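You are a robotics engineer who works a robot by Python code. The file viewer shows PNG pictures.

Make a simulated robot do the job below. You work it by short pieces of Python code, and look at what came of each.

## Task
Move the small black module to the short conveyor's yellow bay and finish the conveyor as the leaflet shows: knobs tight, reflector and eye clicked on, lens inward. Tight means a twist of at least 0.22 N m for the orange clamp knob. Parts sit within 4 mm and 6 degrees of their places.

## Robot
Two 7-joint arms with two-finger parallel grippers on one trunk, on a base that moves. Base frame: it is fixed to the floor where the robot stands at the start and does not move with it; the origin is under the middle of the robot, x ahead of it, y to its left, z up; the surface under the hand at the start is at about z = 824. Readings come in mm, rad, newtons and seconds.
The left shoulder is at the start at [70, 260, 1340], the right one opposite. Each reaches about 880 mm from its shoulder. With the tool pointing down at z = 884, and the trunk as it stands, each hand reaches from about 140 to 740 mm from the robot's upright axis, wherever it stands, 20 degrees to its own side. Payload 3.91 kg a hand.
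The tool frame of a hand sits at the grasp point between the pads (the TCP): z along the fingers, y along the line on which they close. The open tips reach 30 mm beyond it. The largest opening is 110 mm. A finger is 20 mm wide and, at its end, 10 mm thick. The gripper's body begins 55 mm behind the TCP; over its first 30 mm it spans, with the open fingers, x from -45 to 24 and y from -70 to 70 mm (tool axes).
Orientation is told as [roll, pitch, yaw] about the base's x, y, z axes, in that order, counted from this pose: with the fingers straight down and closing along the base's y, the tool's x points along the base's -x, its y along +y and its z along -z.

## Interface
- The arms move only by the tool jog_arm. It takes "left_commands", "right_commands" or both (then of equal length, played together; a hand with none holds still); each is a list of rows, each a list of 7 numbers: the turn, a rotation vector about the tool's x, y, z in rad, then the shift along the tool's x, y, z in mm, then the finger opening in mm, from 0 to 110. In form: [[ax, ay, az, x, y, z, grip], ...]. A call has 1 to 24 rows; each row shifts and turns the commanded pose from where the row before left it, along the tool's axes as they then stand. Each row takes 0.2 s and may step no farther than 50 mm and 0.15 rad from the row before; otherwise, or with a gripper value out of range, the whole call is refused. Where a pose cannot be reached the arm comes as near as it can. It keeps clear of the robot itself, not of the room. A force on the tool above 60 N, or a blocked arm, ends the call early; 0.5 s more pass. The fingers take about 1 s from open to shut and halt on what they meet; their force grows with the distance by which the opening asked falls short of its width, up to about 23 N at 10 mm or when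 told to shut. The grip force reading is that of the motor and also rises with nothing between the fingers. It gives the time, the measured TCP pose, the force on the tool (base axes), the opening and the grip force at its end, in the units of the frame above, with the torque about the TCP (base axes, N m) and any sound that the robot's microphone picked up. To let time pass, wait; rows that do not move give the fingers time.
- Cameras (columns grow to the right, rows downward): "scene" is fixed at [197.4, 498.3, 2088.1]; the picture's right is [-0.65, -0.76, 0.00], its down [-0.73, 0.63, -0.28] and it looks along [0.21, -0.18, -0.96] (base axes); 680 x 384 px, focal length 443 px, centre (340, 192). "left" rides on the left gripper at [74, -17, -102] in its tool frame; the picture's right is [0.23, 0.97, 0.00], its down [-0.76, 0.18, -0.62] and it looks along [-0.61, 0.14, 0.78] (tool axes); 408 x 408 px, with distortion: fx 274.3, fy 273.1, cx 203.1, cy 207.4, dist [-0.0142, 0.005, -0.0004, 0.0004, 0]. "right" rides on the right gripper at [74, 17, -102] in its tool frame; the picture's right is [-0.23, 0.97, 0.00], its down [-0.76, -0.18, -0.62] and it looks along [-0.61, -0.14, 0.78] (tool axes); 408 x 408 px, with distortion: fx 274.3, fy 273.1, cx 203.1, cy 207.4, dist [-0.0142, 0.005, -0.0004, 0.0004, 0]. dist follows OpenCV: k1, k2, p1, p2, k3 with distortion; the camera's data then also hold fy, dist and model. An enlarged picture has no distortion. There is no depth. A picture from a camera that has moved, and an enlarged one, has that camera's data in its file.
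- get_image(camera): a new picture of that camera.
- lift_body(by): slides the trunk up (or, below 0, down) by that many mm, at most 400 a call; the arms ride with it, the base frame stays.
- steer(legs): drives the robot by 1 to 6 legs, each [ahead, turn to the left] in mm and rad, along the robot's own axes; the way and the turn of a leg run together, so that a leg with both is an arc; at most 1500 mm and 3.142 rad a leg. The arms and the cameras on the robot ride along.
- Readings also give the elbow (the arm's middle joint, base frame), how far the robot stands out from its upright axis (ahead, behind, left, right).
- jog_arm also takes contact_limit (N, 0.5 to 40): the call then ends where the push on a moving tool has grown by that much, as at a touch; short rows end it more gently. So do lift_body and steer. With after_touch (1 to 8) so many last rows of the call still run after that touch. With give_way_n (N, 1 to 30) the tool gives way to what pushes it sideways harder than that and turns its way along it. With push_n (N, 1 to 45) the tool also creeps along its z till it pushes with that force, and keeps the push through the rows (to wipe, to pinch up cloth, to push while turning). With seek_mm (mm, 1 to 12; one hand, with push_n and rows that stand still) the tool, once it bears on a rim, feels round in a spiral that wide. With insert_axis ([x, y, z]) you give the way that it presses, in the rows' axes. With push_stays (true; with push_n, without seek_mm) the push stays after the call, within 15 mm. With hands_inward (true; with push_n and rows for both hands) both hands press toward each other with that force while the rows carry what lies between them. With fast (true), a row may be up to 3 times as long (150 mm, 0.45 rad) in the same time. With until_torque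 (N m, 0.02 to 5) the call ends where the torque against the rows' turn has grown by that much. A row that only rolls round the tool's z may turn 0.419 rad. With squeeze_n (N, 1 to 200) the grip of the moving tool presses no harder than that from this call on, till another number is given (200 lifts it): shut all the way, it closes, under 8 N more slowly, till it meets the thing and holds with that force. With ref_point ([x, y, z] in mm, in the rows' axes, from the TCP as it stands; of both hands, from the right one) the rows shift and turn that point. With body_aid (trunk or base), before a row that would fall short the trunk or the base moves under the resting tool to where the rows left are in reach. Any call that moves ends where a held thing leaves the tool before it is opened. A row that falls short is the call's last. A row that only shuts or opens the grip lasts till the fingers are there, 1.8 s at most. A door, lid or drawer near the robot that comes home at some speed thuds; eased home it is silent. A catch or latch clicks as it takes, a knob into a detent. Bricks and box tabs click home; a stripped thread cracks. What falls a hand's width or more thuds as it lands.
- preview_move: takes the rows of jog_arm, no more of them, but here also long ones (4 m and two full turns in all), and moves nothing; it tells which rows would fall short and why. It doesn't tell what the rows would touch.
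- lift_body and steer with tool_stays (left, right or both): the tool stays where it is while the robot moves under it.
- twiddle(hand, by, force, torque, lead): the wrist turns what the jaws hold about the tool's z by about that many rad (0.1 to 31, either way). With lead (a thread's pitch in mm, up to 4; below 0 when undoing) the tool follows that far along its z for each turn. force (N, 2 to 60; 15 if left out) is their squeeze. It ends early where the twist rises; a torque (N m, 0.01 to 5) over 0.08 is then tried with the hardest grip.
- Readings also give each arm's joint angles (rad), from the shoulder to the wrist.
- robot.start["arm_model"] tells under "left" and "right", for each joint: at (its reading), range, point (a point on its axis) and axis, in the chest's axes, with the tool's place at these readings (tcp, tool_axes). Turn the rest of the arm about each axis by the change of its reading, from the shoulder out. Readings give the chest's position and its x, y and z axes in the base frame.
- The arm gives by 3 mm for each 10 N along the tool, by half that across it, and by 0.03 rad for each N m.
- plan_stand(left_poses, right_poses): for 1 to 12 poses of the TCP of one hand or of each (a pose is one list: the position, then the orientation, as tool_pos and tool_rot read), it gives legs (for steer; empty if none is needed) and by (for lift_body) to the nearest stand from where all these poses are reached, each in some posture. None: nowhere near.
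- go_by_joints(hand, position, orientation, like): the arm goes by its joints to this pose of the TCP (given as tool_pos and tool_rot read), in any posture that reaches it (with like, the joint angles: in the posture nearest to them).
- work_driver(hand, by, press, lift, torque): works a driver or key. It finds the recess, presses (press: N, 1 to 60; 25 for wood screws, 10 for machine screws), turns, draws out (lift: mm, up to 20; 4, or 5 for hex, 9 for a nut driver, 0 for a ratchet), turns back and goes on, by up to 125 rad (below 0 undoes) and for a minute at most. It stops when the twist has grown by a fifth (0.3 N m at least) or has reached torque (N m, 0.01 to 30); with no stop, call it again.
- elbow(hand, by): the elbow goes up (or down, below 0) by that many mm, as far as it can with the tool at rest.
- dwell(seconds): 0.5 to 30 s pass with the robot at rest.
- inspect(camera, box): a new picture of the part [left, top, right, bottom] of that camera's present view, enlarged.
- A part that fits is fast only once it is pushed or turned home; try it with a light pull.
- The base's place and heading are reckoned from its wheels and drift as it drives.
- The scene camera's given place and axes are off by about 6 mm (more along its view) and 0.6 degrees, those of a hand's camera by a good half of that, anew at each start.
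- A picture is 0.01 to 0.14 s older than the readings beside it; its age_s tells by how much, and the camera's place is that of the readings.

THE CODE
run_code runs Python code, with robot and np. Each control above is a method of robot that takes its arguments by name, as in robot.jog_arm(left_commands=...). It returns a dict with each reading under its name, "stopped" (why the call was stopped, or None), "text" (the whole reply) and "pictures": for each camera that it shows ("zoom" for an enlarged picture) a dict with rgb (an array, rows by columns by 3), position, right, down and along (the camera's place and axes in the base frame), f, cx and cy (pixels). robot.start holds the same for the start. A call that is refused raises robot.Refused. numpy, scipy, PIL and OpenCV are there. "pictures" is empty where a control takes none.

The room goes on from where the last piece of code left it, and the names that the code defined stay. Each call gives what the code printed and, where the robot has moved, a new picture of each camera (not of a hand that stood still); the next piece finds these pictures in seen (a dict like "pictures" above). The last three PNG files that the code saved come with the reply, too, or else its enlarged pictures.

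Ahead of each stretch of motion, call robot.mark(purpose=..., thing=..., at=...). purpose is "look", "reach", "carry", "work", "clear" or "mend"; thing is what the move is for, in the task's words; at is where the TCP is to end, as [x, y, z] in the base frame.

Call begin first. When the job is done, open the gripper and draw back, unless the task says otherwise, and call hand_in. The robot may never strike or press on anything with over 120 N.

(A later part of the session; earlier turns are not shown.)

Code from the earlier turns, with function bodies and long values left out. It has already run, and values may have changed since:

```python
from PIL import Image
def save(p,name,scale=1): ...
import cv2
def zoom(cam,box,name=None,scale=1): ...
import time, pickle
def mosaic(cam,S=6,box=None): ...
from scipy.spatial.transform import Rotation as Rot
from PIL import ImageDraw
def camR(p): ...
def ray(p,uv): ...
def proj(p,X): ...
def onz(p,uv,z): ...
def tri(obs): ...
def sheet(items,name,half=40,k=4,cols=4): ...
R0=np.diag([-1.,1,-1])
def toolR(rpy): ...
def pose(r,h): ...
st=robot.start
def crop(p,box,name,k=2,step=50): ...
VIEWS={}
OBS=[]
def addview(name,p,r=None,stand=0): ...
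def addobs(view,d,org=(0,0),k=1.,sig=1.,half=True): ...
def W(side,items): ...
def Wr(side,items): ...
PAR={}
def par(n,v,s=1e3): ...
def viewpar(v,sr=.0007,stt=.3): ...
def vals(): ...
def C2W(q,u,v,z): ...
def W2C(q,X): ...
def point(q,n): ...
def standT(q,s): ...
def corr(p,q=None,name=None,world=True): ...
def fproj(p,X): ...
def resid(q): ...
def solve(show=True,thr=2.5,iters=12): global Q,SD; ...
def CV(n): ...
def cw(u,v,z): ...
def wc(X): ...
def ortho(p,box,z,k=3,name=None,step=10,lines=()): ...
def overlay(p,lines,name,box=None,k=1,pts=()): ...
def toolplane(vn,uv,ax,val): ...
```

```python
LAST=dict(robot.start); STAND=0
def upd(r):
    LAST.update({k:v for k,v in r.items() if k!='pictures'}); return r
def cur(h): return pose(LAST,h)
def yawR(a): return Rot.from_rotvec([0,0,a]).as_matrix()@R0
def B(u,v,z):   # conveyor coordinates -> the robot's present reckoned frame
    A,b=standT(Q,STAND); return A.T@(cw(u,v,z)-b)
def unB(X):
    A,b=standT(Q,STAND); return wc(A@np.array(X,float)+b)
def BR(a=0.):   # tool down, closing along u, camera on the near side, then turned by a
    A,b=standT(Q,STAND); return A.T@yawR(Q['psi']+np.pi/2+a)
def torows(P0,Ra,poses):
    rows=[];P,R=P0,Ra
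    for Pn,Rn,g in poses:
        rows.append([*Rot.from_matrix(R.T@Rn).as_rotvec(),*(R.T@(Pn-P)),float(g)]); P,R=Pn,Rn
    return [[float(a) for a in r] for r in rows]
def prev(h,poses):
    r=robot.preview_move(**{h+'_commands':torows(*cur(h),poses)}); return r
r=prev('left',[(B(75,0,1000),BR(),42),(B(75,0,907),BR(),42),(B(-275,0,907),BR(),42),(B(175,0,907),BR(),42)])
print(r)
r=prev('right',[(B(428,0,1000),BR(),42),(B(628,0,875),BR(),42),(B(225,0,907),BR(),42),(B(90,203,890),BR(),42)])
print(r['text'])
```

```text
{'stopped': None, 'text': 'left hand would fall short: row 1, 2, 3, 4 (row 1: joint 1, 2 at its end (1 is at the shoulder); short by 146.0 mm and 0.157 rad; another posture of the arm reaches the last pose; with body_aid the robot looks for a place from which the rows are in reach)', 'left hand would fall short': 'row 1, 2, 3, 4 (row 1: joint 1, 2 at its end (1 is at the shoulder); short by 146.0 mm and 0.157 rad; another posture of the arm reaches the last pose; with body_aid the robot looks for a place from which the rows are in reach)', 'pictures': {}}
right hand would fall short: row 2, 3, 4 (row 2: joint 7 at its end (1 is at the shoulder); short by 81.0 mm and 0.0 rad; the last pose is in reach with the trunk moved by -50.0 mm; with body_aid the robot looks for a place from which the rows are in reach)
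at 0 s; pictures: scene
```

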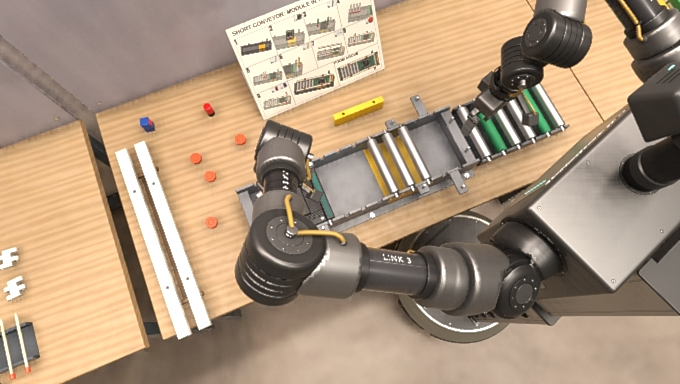

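```python
AM=robot.start['arm_model']
def _rot(a,t):
    K=np.array([[0,-a[2],a[1]],[a[2],0,-a[0]],[-a[1],a[0],0]]); return np.eye(3)+np.sin(t)*K+(1-np.cos(t))*K@K
ARM={h:dict(at=np.array(AM[h]['at']),rng=np.array(AM[h]['range']),pt=np.array(AM[h]['point']),ax=np.array(AM[h]['axis'])/np.linalg.norm(AM[h]['axis'],axis=1)[:,None],tcp=np.array(AM[h]['tcp']),R=np.array(AM[h]['tool_axes']).T) for h in AM}
def fk(h,q):
    m=ARM[h];R=np.eye(3);t=np.zeros(3);pts=[];axs=[]
    for i in range(7):
        pts.append(R@m['pt'][i]+t);axs.append(R@m['ax'][i])
        Ri=_rot(m['ax'][i],q[i]-m['at'][i]); t=t+R@(m['pt'][i]-Ri@m['pt'][i]); R=R@Ri
    return R@m['tcp']+t,R@m['R'],np.array(pts),np.array(axs)
def ik(h,P,R,q0,n=60,center=0.):
    m=ARM[h];q=np.array(q0,float);lo,hi=m['rng'].T
    for it in range(n):
        p,Rr,pts,axs=fk(h,q); e=np.concatenate([(P-p)/300,Rot.from_matrix(R@Rr.T).as_rotvec()])
        J=np.vstack([np.cross(axs,p-pts).T/300,axs.T]); free=np.ones(7,bool)
        for _ in range(3):
            Jf=J*free; Ji=Jf.T@np.linalg.inv(Jf@Jf.T+1e-4*np.eye(6)); dq=Ji@e
            if center and it<n-10:
                x=(q-(lo+hi)/2)/((hi-lo)/2); dq+=(np.eye(7)-Ji@Jf)@(-center*x**5*free)
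            bad=((q<=lo+1e-6)&(dq<0))|((q>=hi-1e-6)&(dq>0))
            if not bad.any(): break
            free&=~bad
        q=np.clip(q+dq*min(1,.3/max(np.abs(dq).max(),1e-9)),lo,hi)
        if np.linalg.norm(e)<1e-4 and not center: break
    p,Rr,pts,axs=fk(h,q)
    return q,np.linalg.norm(P-p)+300*np.linalg.norm(Rot.from_matrix(R@Rr.T).as_rotvec()),pts
def margin(h,q): lo,hi=ARM[h]['rng'].T; return np.minimum(q-lo,hi-q).min()
def chest(): return np.array(LAST['chest position']),np.array(LAST['chest axes']).T
def allik(h,P,R,N=40,ch=None):
    c,A=ch or chest(); Pl,Rl=A.T@(P-c),A.T@R; lo,hi=ARM[h]['rng'].T; rs=np.random.RandomState(0); out=[]
    for i in range(N):
        q,e,pts=ik(h,Pl,Rl,lo+(hi-lo)*rs.rand(7),60,.3)
        if e<1 and not any(np.abs(q-o[0]).max()<.6 for o in out): out.append((q,A@pts[3]+c))
    return out
for h,us in (('left',[(75,0,907),(-275,0,907),(175,0,907),(378,0,875),(528,0,875)]),('right',[(25,0,907),(225,0,907),(428,0,875),(628,0,875),(90,203,890)])):
  for X in us:
    for a in (0,np.pi):
        for q,el in allik(h,B(*X),BR(a),25): print(h,X,round(a,1),q,'margin %.2f'%margin(h,q),'elbow',el.round())
```

```text
left (75, 0, 907) 3.1 [ 1.41  0.31 -1.98  1.85 -1.17 -0.27 -0.37] margin 0.30 elbow [ 433.  350. 1268.]
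left (-275, 0, 907) 0 [1.54 0.03 2.24 1.31 0.92 0.14 3.  ] margin 0.00 elbow [ 448.  298. 1310.]
left (-275, 0, 907) 0 [ 0.46  0.21  0.31  1.41  0.13 -1.91 -0.82] margin 0.10 elbow [ 261.  351. 1023.]
left (-275, 0, 907) 0 [ 1.25 -0.07  1.6   1.16  1.39 -0.27 -2.96] margin 0.04 elbow [ 431.  267. 1220.]
left (-275, 0, 907) 3.1 [ 0.47  0.3   0.08  1.36  0.66 -1.94  1.99] margin 0.07 elbow [ 263.  374. 1032.]
left (-275, 0, 907) 3.1 [ 1.33  0.85 -1.78  1.24 -1.16 -0.03 -1.49] margin 0.31 elbow [ 333.  526. 1269.]
left (-275, 0, 907) 3.1 [ 1.4  -0.04  1.92  1.23  1.18 -0.05  0.04] margin 0.29 elbow [ 443.  275. 1264.]
left (175, 0, 907) 3.1 [ 1.41  0.05 -2.    1.79 -1.18 -0.25 -0.16] margin 0.29 elbow [ 443.  250. 1266.]
left (378, 0, 875) 0 [ 0.26 -0.35 -1.    1.42  0.13 -1.86  0.6 ] margin 0.05 elbow [ 175.  107. 1008.]
left (378, 0, 875) 0 [ 0.47 -0.4  -1.41  1.2   1.34 -1.98 -0.22] margin 0.00 elbow [ 227.   85. 1041.]
left (378, 0, 875) 3.1 [ 0.44 -0.39 -1.38  1.24  1.23 -1.95  3.  ] margin 0.00 elbow [ 221.   90. 1035.]
left (378, 0, 875) 3.1 [ 0.21 -0.39 -0.82  1.41 -0.37 -1.86 -2.22] margin 0.01 elbow [ 163.   95. 1011.]
right (225, 0, 907) 0 [ 1.45 -0.07 -2.07  1.77 -1.11 -0.21 -2.58] margin 0.33 elbow [ 442. -207. 1281.]
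right (225, 0, 907) 3.1 [ 1.4  -0.04 -2.    1.76 -1.19 -0.24  0.54] margin 0.28 elbow [ 441. -215. 1264.]
right (428, 0, 875) 0 [ 1.28  0.48 -2.07  2.17 -1.17 -0.57 -2.76] margin 0.25 elbow [ 400. -409. 1224.]
right (428, 0, 875) 0 [-0.17  0.04 -0.23  2.19  0.   -2.01  0.55] margin 0.00 elbow [  35. -268.  962.]
right (428, 0, 875) 3.1 [-0.17  0.04 -0.23  2.19  0.   -2.01 -2.59] margin 0.00 elbow [  36. -268.  962.]
right (428, 0, 875) 3.1 [ 1.25  0.49 -2.04  2.17 -1.2  -0.57  0.38] margin 0.27 elbow [ 397. -412. 1218.]
right (628, 0, 875) 0 [ 1.32 -0.09  2.27  2.24  1.12 -0.63  2.93] margin 0.07 elbow [ 434. -250. 1228.]
right (628, 0, 875) 0 [-0.32  0.09  0.29  2.25  0.43 -2.   -0.33] margin 0.01 elbow [ -19. -303.  973.]
right (628, 0, 875) 3.1 [ 0.75  1.21 -1.49  2.24 -1.15 -0.63 -0.38] margin 0.27 elbow [ 184. -602. 1222.]
right (628, 0, 875) 3.1 [-0.35  0.3   0.05  2.25  0.77 -2.01  2.79] margin 0.00 elbow [ -25. -373.  990.]
right (628, 0, 875) 3.1 [ 1.28 -0.12  2.2   2.24  1.2  -0.64 -0.21] margin 0.26 elbow [ 428. -237. 1213.]
right (90, 203, 890) 0 [ 0.96 -0.4  -0.33  0.39 -0.29 -1.39  1.11] margin 0.00 elbow [ 369. -102. 1165.]
right (90, 203, 890) 3.1 [ 0.98 -0.4  -0.34  0.34 -0.35 -1.36 -1.97] margin 0.00 elbow [ 374. -103. 1173.]
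at 0 s; pictures: none, as the robot has not moved
```

```python
QN=np.array([1.4,.3,-2,1.8,-1.17,-.27,0.])
def ikfree(h,Pl,q0=None):
    # position and downward axis only; joint 7 left free; maximise margin
    m=ARM[h];lo,hi=m['rng'].T; q=(QN if q0 is None else q0).copy()
    for it in range(70):
        p,Rr,pts,axs=fk(h,q); e=np.concatenate([(Pl-p)/300,np.cross(Rr[:,2],[0,0,-1.])[:2]])
        J=np.vstack([np.cross(axs,p-pts).T/300,axs.T[:2]])[:,:6]; free=np.ones(6,bool)
        for _ in range(3):
            Jf=J*free;Ji=Jf.T@np.linalg.inv(Jf@Jf.T+1e-4*np.eye(5));dq=Ji@e
            if it<55:
                g=(.02/np.maximum(q-lo,.05)-.02/np.maximum(hi-q,.05))[:6]*.7; dq+=(np.eye(6)-Ji@Jf)@(g*free)
            bad=((q[:6]<=lo[:6]+1e-6)&(dq<0))|((q[:6]>=hi[:6]-1e-6)&(dq>0))
            if not bad.any():break
            free&=~bad
        q[:6]=np.clip(q[:6]+dq*min(1,.25/max(np.abs(dq).max(),1e-9)),lo[:6],hi[:6])
    p,Rr,pts,axs=fk(h,q)
    return q,np.linalg.norm(Pl-p)+300*np.linalg.norm(np.cross(Rr[:,2],[0,0,-1.])),pts,Rr
t=time.time()
for dz in (-450,-330):
    print('dz',dz); ys=range(900,-301,-75); print('     '+' '.join('%4d'%y for y in ys))
    for x in range(750,-101,-75):
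        s='%4d '%x
        for y in ys:
            if np.hypot(x-70,y-260)>700: s+='   . '; continue
            q,e,pts,Rr=ikfree('left',np.array([x,y,dz])); lo,hi=ARM['left']['rng'].T
            s+=('%4.2f '%np.minimum(q-lo,hi-q)[:6].min()) if e<1 else '   . '
        print(s)
print(time.time()-t)
S=CV('S0')
for z in (1400,1450,1500):
    print(z,[onz(S,np.array(a)*2,z).round() for a in [(1335,440)]])
```

```text
dz -450
      900  825  750  675  600  525  450  375  300  225  150   75    0  -75 -150 -225 -300
 750    .    .    .    .    .    .    .    .    .    .    .    .    .    .    .    .    . 
 675    .    .    .    .    .    .    . 0.00 0.14 0.13    .    .    .    .    .    .    . 
 600    .    .    .    .    . 0.45 0.37 0.37 0.36 0.35 0.35 0.33 0.10    .    .    .    . 
 525    .    .    . 0.15 0.40 0.38 0.38 0.37 0.37 0.36 0.36 0.35 0.30 0.07    .    .    . 
 450    .    . 0.16 0.42 0.41 0.40 0.38 0.37 0.36 0.36 0.36 0.35 0.33 0.15    .    .    . 
 375    .    . 0.48 0.47 0.46 0.43 0.39 0.36 0.35 0.35 0.35 0.34 0.32 0.15    .    .    . 
 300    . 0.46 0.56 0.57 0.56 0.51 0.42 0.30 0.24 0.24 0.30 0.32 0.25 0.10    .    .    . 
 225    . 0.69 0.74 0.75 0.64 0.44 0.27 0.14 0.07 0.06 0.13 0.25 0.12 0.00    .    .    . 
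 150    . 0.77 0.75 0.76 0.55 0.34 0.17 0.04    .    . 0.01 0.03    .    .    .    .    . 
  75 0.15 0.63 0.55 0.58 0.52 0.31 0.14 0.02    .    .    .    .    .    .    .    .    . 
   0    . 0.19 0.19 0.36 0.48 0.33 0.17 0.03    .    .    .    .    .    .    .    .    . 
 -75    . 0.19 0.21 0.17 0.12 0.42 0.25 0.12 0.05 0.05    .    .    .    . 0.03    .    . 
dz -330
      900  825  750  675  600  525  450  375  300  225  150   75    0  -75 -150 -225 -300
 750    .    .    .    .    .    .    .    .    .    .    .    .    .    .    .    .    . 
 675    .    .    .    .    .    . 0.09 0.31 0.30 0.31 0.32 0.10    .    .    .    .    . 
 600    .    .    .    . 0.17 0.27 0.28 0.29 0.31 0.32 0.33 0.32 0.21    .    .    .    . 
 525    .    .    . 0.27 0.24 0.25 0.26 0.28 0.31 0.33 0.34 0.35 0.33 0.12    .    .    . 
 450    .    . 0.27 0.20 0.20 0.21 0.23 0.26 0.30 0.33 0.35 0.36 0.35 0.16    .    .    . 
 375    . 0.04 0.17 0.14 0.14 0.15 0.19 0.24 0.19 0.19 0.25 0.37 0.31 0.14    .    .    . 
 300    . 0.19 0.15 0.18 0.17 0.11 0.13 0.01    .    . 0.02 0.15 0.21 0.07    .    .    . 
 225 0.06 0.19 0.36 0.42 0.40 0.19 0.00    .    .    .    .    . 0.07    .    .    .    . 
 150 0.25 0.47 0.57 0.57 0.34 0.09    .    .    .    .    .    .    .    .    .    .    . 
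  75 0.55 0.64 0.52 0.44 0.30 0.06    .    .    .    .    .    .    .    .    .    .    . 
   0 0.36 0.56 0.41 0.31 0.28 0.09    .    .    .    .    .    .    .    .    .    .    . 
 -75    . 0.48 0.31 0.24 0.27 0.17    .    .    .    .    .    .    .    .    .    .    . 
8.458929777145386
1400 [array([ 123.,  154., 1400.])]
1450 [array([ 129.,  179., 1450.])]
1500 [array([ 134.,  205., 1500.])]
at 0 s; pictures: none, as the robot has not moved
```

```python
import re
t=time.time()
def short(r,h='right'):
    s=r['text']; 
    return s
for P in [(250,-140,940),(220,-200,940),(180,-226,940),(200,-100,940),(250,0,940),(300,50,940),(220,-300,940),(250,-140,1000),(280,-140,1020),(230,-200,980),(450,75,907)]:
    P=np.array(P,float)
    r=prev('right',[(np.array([380,-100,1000.]),yawR(0.)@Rot.from_rotvec([0,0,0]).as_matrix(),40),(np.array([380,-100,1000.]),yawR(-1.5),40),(P,yawR(-1.5),40)])
    print(P,r['text'][:230])
print(time.time()-t)
```

```text
[ 250. -140.  940.] every row is in reach
[ 220. -200.  940.] right hand would fall short: row 3 (row 3: joint 3, 4 at its end (1 is at the shoulder); short by 47.0 mm and 0.0 rad; the last pose is in reach with the trunk moved by 50.0 mm; with body_aid the robot looks for a place from which
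[ 180. -226.  940.] right hand would fall short: row 3 (row 3: joint 3, 4 at its end (1 is at the shoulder); short by 106.0 mm and 0.0 rad; the last pose is in reach with the trunk moved by 50.0 mm; with body_aid the robot looks for a place from whic
[ 200. -100.  940.] every row is in reach
[250.   0. 940.] every row is in reach
[300.  50. 940.] every row is in reach
[ 220. -300.  940.] right hand would fall short: row 3 (row 3: joint 3, 4 at its end (1 is at the shoulder); short by 99.0 mm and 0.0 rad; the last pose is in reach with the trunk moved by 50.0 mm; with body_aid the robot looks for a place from which
[ 250. -140. 1000.] right hand would fall short: row 3 (row 3: joint 4 at its end (1 is at the shoulder); short by 29.0 mm and 0.0 rad; the last pose is in reach with the trunk moved by 50.0 mm; with body_aid the robot looks for a place from which th
[ 280. -140. 1020.] right hand would fall short: row 3 (row 3: joint 4 at its end (1 is at the shoulder); short by 10.0 mm and 0.0 rad; the last pose is in reach with the trunk moved by 50.0 mm; with body_aid the robot looks for a place from which th
[ 230. -200.  980.] right hand would fall short: row 3 (row 3: joint 4 at its end (1 is at the shoulder); short by 64.0 mm and 0.0 rad; the last pose is in reach with the trunk moved by -400.0 mm; with body_aid the robot looks for a place from which 
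[450.  75. 907.] every row is in reach
4.472042083740234
at 0 s; pictures: scene
```

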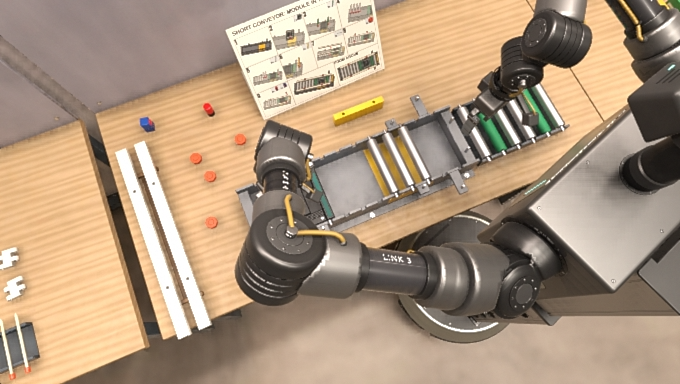

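```python
from scipy.interpolate import RegularGridInterpolator as RGI
GX=np.arange(-200,751,50.);GY=np.arange(-150,951,50.);GZ=np.array([-520,-450,-380,-310.])
MM=np.full((len(GX),len(GY),len(GZ)),-.15); lo,hi=ARM['left']['rng'].T
t=time.time()
for k,dz in enumerate(GZ):
  for i,x in enumerate(GX):
    for j,y in enumerate(GY):
        if np.hypot(x-70,y-260)>700 or (x<170 and y<330): continue
        q,e,pts,Rr=ikfree('left',np.array([x,y,dz]))
        MM[i,j,k]=min(.3,np.minimum(q-lo,hi-q)[:6].min()) if e<1 else max(-.15,-e/200)
print(time.time()-t)
RM=RGI((GX,GY,GZ),MM,bounds_error=False,fill_value=-.2)
def rel(ub,vb,h,pts,hand,zc=1340):
    pts=np.array(pts,float); du,dv=pts[:,0]-ub,pts[:,1]-vb
    x=-np.sin(h)*du+np.cos(h)*dv; y=-np.cos(h)*du-np.sin(h)*dv
    return np.stack([x,y if hand=='left' else -y,pts[:,2]-zc],1)
T123=[(u,0,z) for u in (-275,-175,25,125,175,275,318) for z in (905,970)]+[(u,0,z) for u in (378,478,628) for z in (875,970)]+[(90,203,880),(90,203,980)]
T45=[(-545,72,865),(-603,72,865),(-603,72,970),(0,104,915),(0,-104,915),(0,-104,970),(-275,255,860),(-415,250,860),(-393,180,860),(-433,48,860)]+[(u,v,z) for u in (-150,150) for v in (-104,104) for z in (940,975)]
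T6=[(-325,368,870),(-511,395,870),(-511,395,960),(250,146,950),(250,-146,950)]
for name,T,hand in (('T123',T123,'right'),('T45',T45,'left'),('T456',T45+T6,'left')):
    res=[]
    for ub in range(-400,201,20):
        for vb in range(-480,-259,20):
            for h in range(-90,41,5):
                for zc in (1310,1340,1380):
                    res.append((RM(rel(ub,vb,np.radians(h),T,hand,zc)).min(),ub,vb,h,zc))
    res.sort(reverse=True); print(name,[(round(float(a[0]),2),)+a[1:] for a in res[:14]])
print(time.time()-t)
```

```text
29.54356575012207
T123 [(0.28, -100, -480, 20, 1380), (0.27, -100, -460, 20, 1380), (0.26, -60, -480, 25, 1380), (0.26, -80, -480, 25, 1380), (0.25, -40, -480, 30, 1380), (0.25, -80, -480, 30, 1380), (0.25, -60, -480, 30, 1380), (0.25, -20, -480, 30, 1380), (0.25, -100, -440, 20, 1380), (0.24, -60, -460, 25, 1380), (0.24, -80, -460, 25, 1380), (0.24, -100, -460, 25, 1380), (0.24, -120, -440, 20, 1380), (0.24, -100, -480, 20, 1340)]
T45 [(0.18, -360, -360, -65, 1380), (0.18, -340, -360, -60, 1380), (0.18, -380, -360, -70, 1380), (0.17, -400, -340, -75, 1380), (0.17, -380, -380, -70, 1380), (0.16, -400, -360, -75, 1380), (0.16, -400, -400, -75, 1380), (0.16, -380, -340, -70, 1380), (0.16, -400, -380, -75, 1380), (0.16, -340, -380, -60, 1380), (0.16, -360, -380, -65, 1380), (0.16, -300, -400, -55, 1380), (0.15, -280, -400, -50, 1380), (0.15, -340, -300, -65, 1380)]
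T456 [(0.01, -360, -320, -80, 1380), (-0.01, -280, -300, -65, 1380), (-0.01, -360, -340, -80, 1380), (-0.01, -300, -300, -70, 1380), (-0.01, -360, -300, -75, 1340), (-0.02, -320, -300, -75, 1380), (-0.02, -380, -300, -80, 1340), (-0.02, -340, -320, -75, 1380), (-0.02, -340, -300, -75, 1380), (-0.02, -280, -320, -65, 1380), (-0.03, -320, -320, -75, 1380), (-0.03, -260, -320, -60, 1380), (-0.03, -280, -340, -65, 1380), (-0.03, -300, -340, -70, 1380)]
43.10830473899841
at 0 s; pictures: none, as the robot has not moved
```

```python
pf=robot.get_image(camera='scene')['pictures']['scene']; pf['cam']='scene'; pf=corr(pf)
th=np.linspace(0,2*np.pi,40)
circ=lambda u,v,r:[(u+r*np.cos(a),v+r*np.sin(a)) for a in th]
ortho(pf,[-1300,-1000,1100,200],40,.6,'a.png',step=50,lines=[circ(337,-367,284),circ(-130,-380,284),circ(-300,-420,284)])
ortho(CV('S0'),[-1100,-500,900,100],40,.75,'b.png',step=20,lines=[circ(337,-367,284),circ(-130,-380,284),circ(-300,-420,284)])
for name,T,hand,hs in (('T123',T123,'right',(10,15,20)),('T45',T45,'left',(-50,-55,-60)),('T6',T6,'left',(-50,-55,-60))):
  for h in hs:
    print(name,h); us=range(-360,-59,30); print('     ',*['%5d'%u for u in us])
    for vb in range(-300,-481,-30):
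        print('%5d'%vb,*['%5.2f'%max(RM(rel(ub,vb,np.radians(h),T,hand,zc)).min() for zc in (1280,1310,1340,1380)) for ub in us])
```

```text
T123 10
       -360  -330  -300  -270  -240  -210  -180  -150  -120   -90   -60
 -300 -0.20 -0.20 -0.20 -0.12 -0.11 -0.01  0.00  0.01 -0.01 -0.01 -0.20
 -330 -0.20 -0.20 -0.20 -0.13 -0.07  0.01  0.09  0.09  0.08  0.03 -0.20
 -360 -0.20 -0.20 -0.20 -0.14 -0.10 -0.00  0.14  0.17  0.11  0.05 -0.02
 -390 -0.20 -0.20 -0.20 -0.20 -0.12 -0.05  0.12  0.17  0.13  0.06 -0.03
 -420 -0.20 -0.20 -0.20 -0.20 -0.14 -0.12  0.09  0.19  0.14  0.06 -0.05
 -450 -0.20 -0.20 -0.20 -0.20 -0.15 -0.15  0.02  0.15  0.14  0.06 -0.06
 -480 -0.20 -0.20 -0.20 -0.20 -0.15 -0.15 -0.09 -0.03  0.12  0.04 -0.08
T123 15
       -360  -330  -300  -270  -240  -210  -180  -150  -120   -90   -60
 -300 -0.20 -0.20 -0.20 -0.13 -0.12 -0.04 -0.04 -0.03 -0.03 -0.04 -0.04
 -330 -0.20 -0.20 -0.20 -0.20 -0.08 -0.08  0.03  0.04  0.02  0.02  0.02
 -360 -0.20 -0.20 -0.20 -0.20 -0.08 -0.06  0.10  0.12  0.11  0.11  0.05
 -390 -0.20 -0.20 -0.20 -0.20 -0.12 -0.03  0.04  0.20  0.19  0.15  0.07
 -420 -0.20 -0.20 -0.20 -0.20 -0.14 -0.09  0.02  0.20  0.23  0.16  0.09
 -450 -0.20 -0.20 -0.20 -0.20 -0.20 -0.12 -0.07  0.14  0.23  0.16  0.08
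 -480 -0.20 -0.20 -0.20 -0.20 -0.20 -0.14 -0.13  0.07  0.18  0.16  0.05
T123 20
       -360  -330  -300  -270  -240  -210  -180  -150  -120   -90   -60
 -300 -0.20 -0.20 -0.20 -0.15 -0.15 -0.07 -0.06 -0.06 -0.07 -0.06 -0.07
 -330 -0.20 -0.20 -0.20 -0.20 -0.13 -0.11 -0.02 -0.02 -0.01 -0.02 -0.02
 -360 -0.20 -0.20 -0.20 -0.20 -0.10 -0.05  0.04  0.06  0.06  0.05  0.05
 -390 -0.20 -0.20 -0.20 -0.20 -0.15 -0.02  0.03  0.15  0.14  0.14  0.14
 -420 -0.20 -0.20 -0.20 -0.20 -0.20 -0.07  0.03  0.12  0.21  0.21  0.18
 -450 -0.20 -0.20 -0.20 -0.20 -0.20 -0.12 -0.03  0.09  0.24  0.25  0.20
 -480 -0.20 -0.20 -0.20 -0.20 -0.20 -0.20 -0.08 -0.01  0.16  0.25  0.18
T45 -50
       -360  -330  -300  -270  -240  -210  -180  -150  -120   -90   -60
 -300 -0.20 -0.20 -0.05  0.03  0.03 -0.08 -0.15 -0.15 -0.15 -0.15 -0.15
 -330 -0.20 -0.10  0.01  0.08  0.04 -0.05 -0.12 -0.15 -0.15 -0.15 -0.15
 -360 -0.13 -0.08  0.05  0.12  0.04 -0.04 -0.10 -0.13 -0.15 -0.15 -0.15
 -390 -0.15 -0.06  0.08  0.13  0.05 -0.02 -0.08 -0.11 -0.14 -0.15 -0.15
 -420 -0.15 -0.14  0.03  0.15  0.07 -0.02 -0.06 -0.09 -0.12 -0.14 -0.15
 -450 -0.15 -0.13 -0.09  0.08  0.10  0.02 -0.05 -0.07 -0.09 -0.12 -0.12
 -480 -0.20 -0.14 -0.09 -0.01  0.09  0.07  0.00 -0.05 -0.06 -0.08 -0.09
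T45 -55
       -360  -330  -300  -270  -240  -210  -180  -150  -120   -90   -60
 -300 -0.11 -0.02  0.06  0.07 -0.03 -0.12 -0.15 -0.15 -0.15 -0.20 -0.20
 -330 -0.10  0.02  0.12  0.07 -0.02 -0.10 -0.14 -0.15 -0.15 -0.15 -0.20
 -360 -0.05  0.07  0.15  0.07 -0.02 -0.08 -0.12 -0.15 -0.15 -0.15 -0.15
 -390 -0.12  0.09  0.15  0.07 -0.01 -0.07 -0.10 -0.13 -0.15 -0.15 -0.15
 -420 -0.11 -0.01  0.13  0.08 -0.00 -0.05 -0.09 -0.11 -0.14 -0.15 -0.14
 -450 -0.12 -0.05  0.04  0.11  0.03 -0.05 -0.07 -0.09 -0.12 -0.13 -0.11
 -480 -0.20 -0.08  0.01  0.05  0.08  0.01 -0.05 -0.07 -0.09 -0.09 -0.09
T45 -60
       -360  -330  -300  -270  -240  -210  -180  -150  -120   -90   -60
 -300 -0.01  0.10  0.10  0.02 -0.08 -0.15 -0.15 -0.20 -0.20 -0.20 -0.20
 -330  0.06  0.15  0.09  0.01 -0.08 -0.13 -0.15 -0.15 -0.20 -0.20 -0.20
 -360  0.09  0.17  0.09  0.00 -0.06 -0.11 -0.14 -0.15 -0.20 -0.20 -0.20
 -390  0.04  0.17  0.09  0.00 -0.06 -0.09 -0.13 -0.15 -0.15 -0.20 -0.20
 -420 -0.01  0.09  0.10  0.01 -0.05 -0.08 -0.11 -0.14 -0.15 -0.15 -0.20
 -450 -0.04  0.06  0.13  0.04 -0.04 -0.07 -0.09 -0.12 -0.13 -0.12 -0.20
 -480 -0.08  0.02  0.06  0.09  0.01 -0.05 -0.07 -0.09 -0.10 -0.09 -0.09
T6 -50
       -360  -330  -300  -270  -240  -210  -180  -150  -120   -90   -60
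 -300 -0.20 -0.20 -0.20 -0.20 -0.20 -0.20 -0.20  0.01  0.05  0.08  0.11
 -330 -0.20 -0.20 -0.20 -0.20 -0.20 -0.20  0.01  0.06  0.11  0.14  0.17
 -360 -0.20 -0.20 -0.20 -0.20 -0.20 -0.03  0.06  0.12  0.16  0.20  0.22
 -390 -0.20 -0.20 -0.20 -0.15 -0.12 -0.05  0.11  0.17  0.22  0.16  0.16
 -420 -0.20 -0.20 -0.20 -0.20 -0.13 -0.07  0.05  0.18  0.09  0.09  0.03
 -450 -0.20 -0.20 -0.20 -0.20 -0.20 -0.10  0.00  0.03 -0.04 -0.05 -0.09
 -480 -0.20 -0.20 -0.20 -0.20 -0.20 -0.20 -0.06 -0.13 -0.12 -0.13 -0.20
T6 -55
       -360  -330  -300  -270  -240  -210  -180  -150  -120   -90   -60
 -300 -0.20 -0.20 -0.20 -0.20 -0.20 -0.02  0.05  0.09  0.13  0.15  0.17
 -330 -0.20 -0.20 -0.20 -0.13 -0.05  0.04  0.11  0.15  0.19  0.21  0.24
 -360 -0.20 -0.20 -0.14 -0.09  0.00  0.11  0.16  0.22  0.24  0.27  0.22
 -390 -0.20 -0.20 -0.20 -0.11 -0.01  0.13  0.22  0.25  0.25  0.21  0.15
 -420 -0.20 -0.20 -0.20 -0.20 -0.05  0.08  0.16  0.18  0.17  0.10  0.00
 -450 -0.20 -0.20 -0.20 -0.20 -0.12  0.01  0.08  0.09  0.03 -0.05 -0.20
 -480 -0.20 -0.20 -0.20 -0.20 -0.20 -0.07 -0.03 -0.04 -0.11 -0.20 -0.20
T6 -60
       -360  -330  -300  -270  -240  -210  -180  -150  -120   -90   -60
 -300 -0.20 -0.20 -0.13 -0.07  0.03  0.10  0.15  0.18  0.21  0.22  0.16
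 -330 -0.20 -0.15 -0.10 -0.03  0.08  0.16  0.21  0.24  0.26  0.28  0.14
 -360 -0.20 -0.20 -0.08  0.04  0.14  0.22  0.25  0.28  0.30  0.19  0.04
 -390 -0.20 -0.20 -0.13  0.00  0.13  0.24  0.29  0.27  0.23  0.08 -0.14
 -420 -0.20 -0.20 -0.20 -0.06  0.08  0.19  0.24  0.20  0.15  0.03 -0.11
 -450 -0.20 -0.20 -0.20 -0.14  0.00  0.13  0.16  0.09 -0.01 -0.10 -0.20
 -480 -0.20 -0.20 -0.20 -0.20 -0.08  0.04  0.01 -0.08 -0.20 -0.20 -0.20
at 0 s; pictures: a.png, b.png
```

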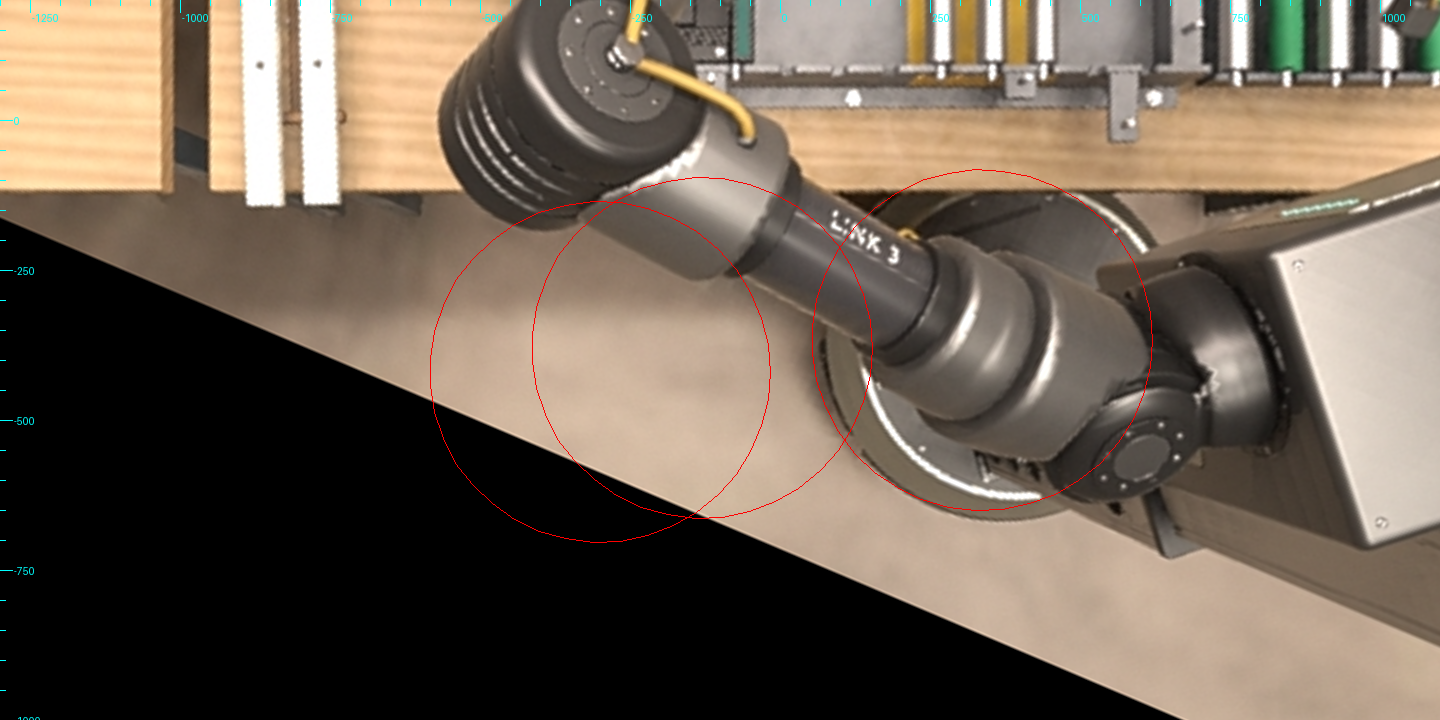

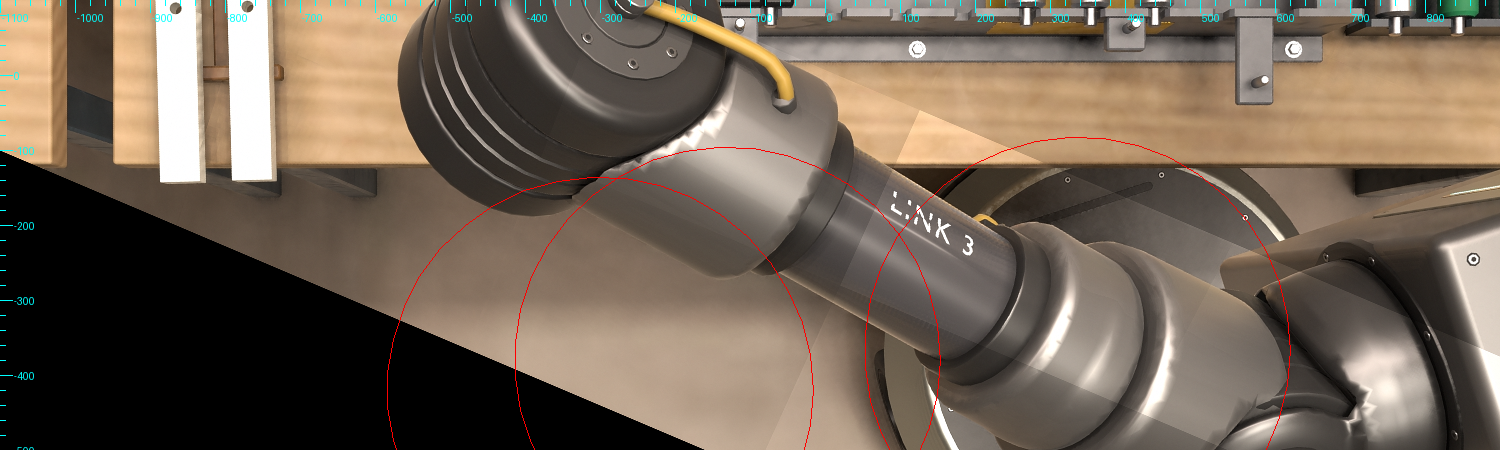

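```python
z=zoom('scene',[440,170,680,384]); z['cam']='scene'; z=corr(z)
def boxl(x0,x1,y0,y1,z0,z1):
    L=[[(x0,y0,zz),(x1,y0,zz),(x1,y1,zz),(x0,y1,zz),(x0,y0,zz)] for zz in (z0,z1)]
    return L+[[(x,y,z0),(x,y,z1)] for x in (x0,x1) for y in (y0,y1)]
overlay(z,[], 'a.png',k=2)
for uv in [(1015,605),(1250,467),(1182,520),(958,290),(812,372),(975,545)]:
    # pixels of the earlier enlarged picture
    f=1360/ (284*680/384); px=np.array([530+(uv[0]-680)/f,242+(uv[1]-384)/f])
    print(uv,[onz(pf,px,zz).round() for zz in (300,600,900,1100,1300,1450,1600)])
```

```text
(1015, 605) [array([-615., -397.,  300.]), array([-478., -246.,  600.]), array([-341.,  -96.,  900.]), array([-250.,    4., 1100.]), array([-158.,  105., 1300.]), array([ -90.,  180., 1450.]), array([ -21.,  255., 1600.])]
(1250, 467) [array([-720., -813.,  300.]), array([-565., -593.,  600.]), array([-411., -372.,  900.]), array([-308., -225., 1100.]), array([-205.,  -78., 1300.]), array([-127.,   32., 1450.]), array([ -50.,  142., 1600.])]
(1182, 520) [array([-700., -675.,  300.]), array([-549., -477.,  600.]), array([-398., -280.,  900.]), array([-297., -149., 1100.]), array([-196.,  -17., 1300.]), array([-120.,   81., 1450.]), array([ -45.,  180., 1600.])]
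(958, 290) [array([-268., -702.,  300.]), array([-189., -500.,  600.]), array([-111., -298.,  900.]), array([ -58., -164., 1100.]), array([  -6.,  -29., 1300.]), array([  33.,   72., 1450.]), array([  73.,  173., 1600.])]
(812, 372) [array([-204., -436.,  300.]), array([-136., -279.,  600.]), array([ -68., -122.,  900.]), array([ -23.,  -17., 1100.]), array([  22.,   88., 1300.]), array([  56.,  166., 1450.]), array([  90.,  245., 1600.])]
(975, 545) [array([-525., -420.,  300.]), array([-403., -266.,  600.]), array([-281., -111.,  900.]), array([-200.,   -8., 1100.]), array([-119.,   95., 1300.]), array([ -58.,  172., 1450.]), array([   3.,  249., 1600.])]
at 0 s; pictures: a.png
```

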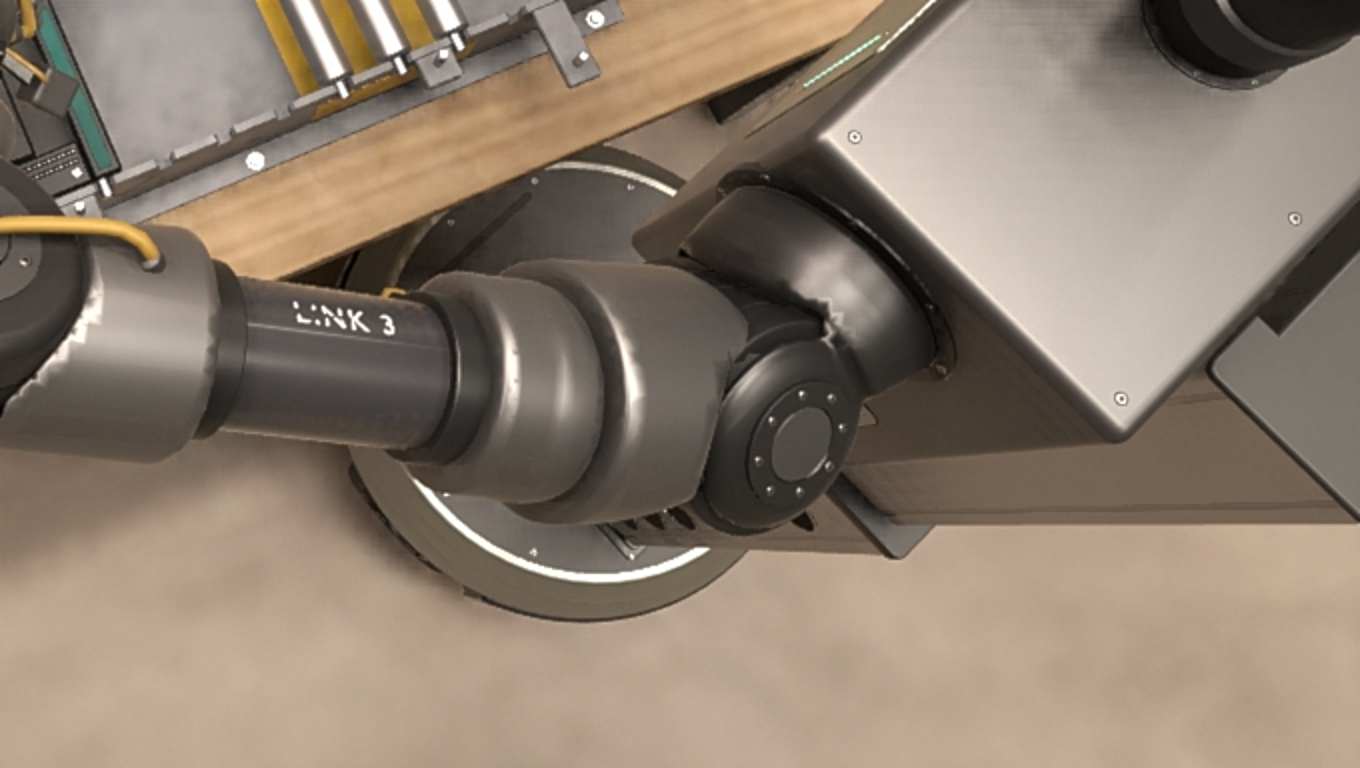

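```python
for uv in [(822,135),(1122,440),(635,243),(900,557),(632,557),(1210,365)]:
    print(uv,[onz(z,np.array(uv)/2,zz).round().tolist() for zz in (200,300,900,1000,1100,1200,1400,1450,1500)])
```

```text
(822, 135) [[-0.0, -429.0, 200.0], [10.0, -380.0, 300.0], [74.0, -85.0, 900.0], [85.0, -36.0, 1000.0], [95.0, 14.0, 1100.0], [106.0, 63.0, 1200.0], [127.0, 161.0, 1400.0], [132.0, 186.0, 1450.0], [138.0, 211.0, 1500.0]]
(1122, 440) [[-474.0, -421.0, 200.0], [-438.0, -372.0, 300.0], [-224.0, -79.0, 900.0], [-188.0, -31.0, 1000.0], [-152.0, 18.0, 1100.0], [-116.0, 67.0, 1200.0], [-45.0, 164.0, 1400.0], [-27.0, 189.0, 1450.0], [-9.0, 213.0, 1500.0]]
(635, 243) [[57.0, -162.0, 200.0], [64.0, -127.0, 300.0], [110.0, 83.0, 900.0], [117.0, 118.0, 1000.0], [125.0, 153.0, 1100.0], [133.0, 188.0, 1200.0], [148.0, 258.0, 1400.0], [151.0, 276.0, 1450.0], [155.0, 293.0, 1500.0]]
(900, 557) [[-392.0, -129.0, 200.0], [-360.0, -96.0, 300.0], [-172.0, 104.0, 900.0], [-141.0, 137.0, 1000.0], [-109.0, 170.0, 1100.0], [-78.0, 204.0, 1200.0], [-15.0, 270.0, 1400.0], [1.0, 287.0, 1450.0], [16.0, 303.0, 1500.0]]
(632, 557) [[-192.0, 100.0, 200.0], [-171.0, 121.0, 300.0], [-47.0, 248.0, 900.0], [-26.0, 269.0, 1000.0], [-5.0, 290.0, 1100.0], [16.0, 311.0, 1200.0], [57.0, 353.0, 1400.0], [68.0, 364.0, 1450.0], [78.0, 374.0, 1500.0]]
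(1210, 365) [[-486.0, -565.0, 200.0], [-450.0, -509.0, 300.0], [-231.0, -170.0, 900.0], [-195.0, -114.0, 1000.0], [-159.0, -57.0, 1100.0], [-122.0, -1.0, 1200.0], [-49.0, 112.0, 1400.0], [-31.0, 140.0, 1450.0], [-13.0, 168.0, 1500.0]]
at 0 s; pictures: none, as the robot has not moved
```

```python
res=[]
for ub in range(-180,-59,10):
    for vb in range(-480,-359,10):
        for h in range(6,26,2):
            res.append((RM(rel(ub,vb,np.radians(h),T123,'right',1340)).min(),ub,vb,h))
res.sort(reverse=True); print([(round(float(a[0]),2),)+a[1:] for a in res[:20]])
for s in [(-125,-430,15),(-130,-410,13),(-120,-450,16)]:
    print(s,RM(rel(s[0],s[1],np.radians(s[2]),T123,'right',1340)))
```

```text
[(0.24, -100, -470, 20), (0.24, -100, -480, 20), (0.24, -80, -480, 22), (0.24, -110, -460, 18), (0.24, -120, -460, 18), (0.24, -110, -470, 18), (0.24, -90, -480, 22), (0.24, -90, -470, 20), (0.24, -90, -480, 20), (0.24, -110, -480, 18), (0.24, -120, -450, 16), (0.24, -70, -470, 22), (0.24, -70, -480, 22), (0.24, -120, -460, 16), (0.24, -110, -470, 20), (0.24, -100, -460, 18), (0.24, -100, -470, 18), (0.24, -100, -450, 18), (0.24, -80, -470, 20), (0.24, -80, -460, 20)]
(-125, -430, 15) [0.24 0.25 0.3  0.3  0.29 0.24 0.29 0.23 0.29 0.22 0.29 0.24 0.3  0.26 0.3  0.28 0.3  0.3  0.27 0.28 0.3  0.29]
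(-130, -410, 13) [0.22 0.22 0.3  0.3  0.28 0.21 0.28 0.19 0.28 0.2  0.29 0.23 0.3  0.26 0.3  0.28 0.3  0.29 0.27 0.28 0.3  0.3 ]
(-120, -450, 16) [0.25 0.26 0.3  0.3  0.3  0.28 0.29 0.25 0.29 0.25 0.29 0.24 0.3  0.26 0.3  0.28 0.3  0.29 0.26 0.28 0.3  0.29]
at 0 s; pictures: none, as the robot has not moved
```

```python
def status(r,hs=('left','right')):
    print('t',r.get('time_s'),'stopped:',r['stopped'])
    for h in hs:
        if h+'_tool_pos' in r:
            P,R=pose(r,h); rv=Rot.from_matrix(R@BR().T).as_rotvec()
            print(h,'uvz',unB(P).round(2),'rot',np.round(rv,3).tolist(),'F',r[h+'_force'],'T',r[h+'_ft_torque'],'w',r[h+'_gripper_width'],'g',r[h+'_grip_force'],'q',np.round(r[h+'_joint angles'],2).tolist())
    for l in r['text'].split('\n'):
        if not re.match(r'(time_s|left_(tool|force:|ft_|grip|joint|elbow)|right_(tool|force:|ft_|grip|joint|elbow)|trunk travel|stands out|chest|robot x)',l): print('  |',l)
def legs_to(ub,vb,hd,back=False):
    x,y,a=LAST['robot x, y, heading']; T=B(ub,vb,0); A,_=standT(Q,STAND)
    ha=Q['psi']+np.pi/2+np.radians(hd)-np.arctan2(A[1,0],A[0,0])
    d=T[:2]-[x,y]; c=np.arctan2(d[1],d[0])+(np.pi if back else 0); w=lambda t:float((t+np.pi)%(2*np.pi)-np.pi)
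    return [[0.,w(c-a)],[float(np.linalg.norm(d))*(-1 if back else 1),0.],[0.,w(ha-c)]]
L=legs_to(-122,-440,15); print(L)
robot.mark(purpose='reach',thing='steel roller in the yellow bay',at=B(75,0,907).tolist())
r=upd(robot.steer(legs=L)); print(r['text'])
```

```text
[[0.0, 1.415451204860223], [465.33646399338124, 0.0], [0.0, -1.4699009917125716]]
time_s: 10.0
left_tool_pos: [615.7, 818.1, 1115.3]
left_tool_rot: [0.0, 0.0, -0.091]
left_force: [0.2, 0.4, 0.3]
left_ft_torque: [0.03, -0.02, -0.02]
left_gripper_width: 109.9
left_grip_force: 0.1
left_joint angles: [-0.892, 2.379, 0.562, 1.899, -0.956, 0.297, 2.555]
left_elbow: [447.4, 938.3, 1497.6]
right_tool_pos: [401.5, 396.1, 1192.3]
right_tool_rot: [0.0, 0.0, -0.092]
right_force: [0.6, 0.1, 0.4]
right_ft_torque: [-0.01, 0.03, 0.03]
right_gripper_width: 110.0
right_grip_force: 0.1
right_joint angles: [1.901, 0.049, -1.407, 2.339, -1.461, 0.358, -2.375]
right_elbow: [493.6, 175.1, 1467.6]
trunk travel left (down, up): [-850.0, 90.0]
robot x, y, heading: [92.2, 461.4, -0.096]
stands out: [543.0, 284.0, 594.0, 324.0]
chest position: [91.0, 463.0, 1340.4]
chest axes: [[0.9958, -0.0916, -0.0001], [0.0916, 0.9958, -0.0006], [0.0001, 0.0006, 1.0]]
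at 10 s; pictures: scene, right, left
```

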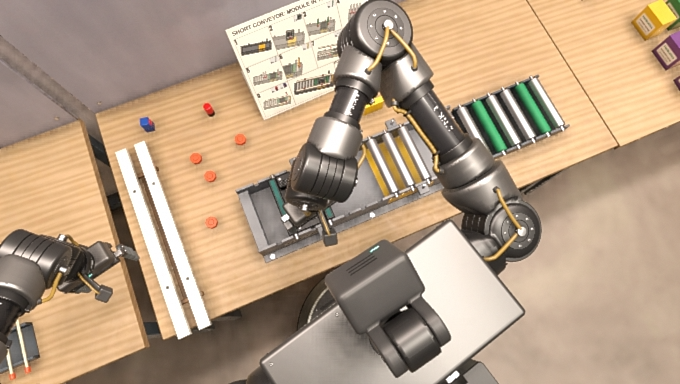

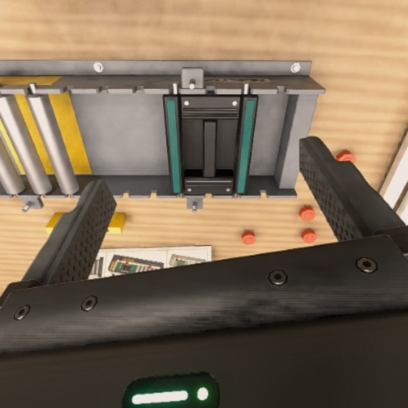

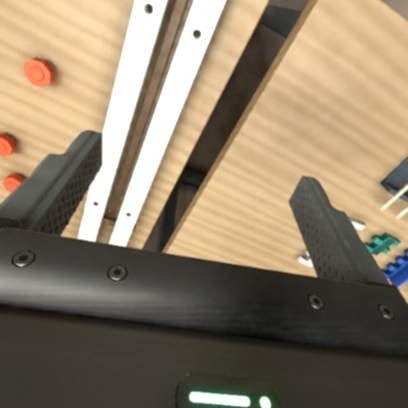

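```python
def newstand(s):
    global STAND
    prev_=STAND; STAND=s; x,y,a=LAST['robot x, y, heading']
    par(f'st{s}cx',x,1e-4);par(f'st{s}cy',y,1e-4)
    A,b=standT(Q,prev_); c=np.array([x,y,850.]); d=A@c+b-c
    for n,v,sg in (('x',d[0],30),('y',d[1],30),('z',0,.4),('r',np.arctan2(A[1,0],A[0,0]),.05),('a',0,.0005),('b',0,.0005)): par(f'st{s}{n}',v,sg)
    Q.update(vals())
newstand(1)
MR1=mosaic('right',box=[0,50,360,250]); addview('R1',MR1,LAST,1); viewpar('R1'); Q.update(vals())
def wall_lines(q=None):
    L=[]
    for s in (-1,1):
        for j in range(13):
            a=-332 if j==0 else (j-6.5)*50+8.4; b=332 if j==12 else (j+1-6.5)*50-8.4
            L.append([cw(u,s*v,Q['ztop']) for u,v in ((a,88),(b,88),(b,94),(a,94),(a,88))])
    return L
KP=['studNL','studNR','studFL','studFR','boltL','boltM','boltR','pinN','pinF','postN','postF']
overlay(CV('R1'),wall_lines(),'a.png',k=.7,pts=[point(Q,n) for n in KP+['k1','k2','k3','rivNL','rivNR','rivFL','rivFR']])
```

```text
at 10 s; pictures: a.png
```

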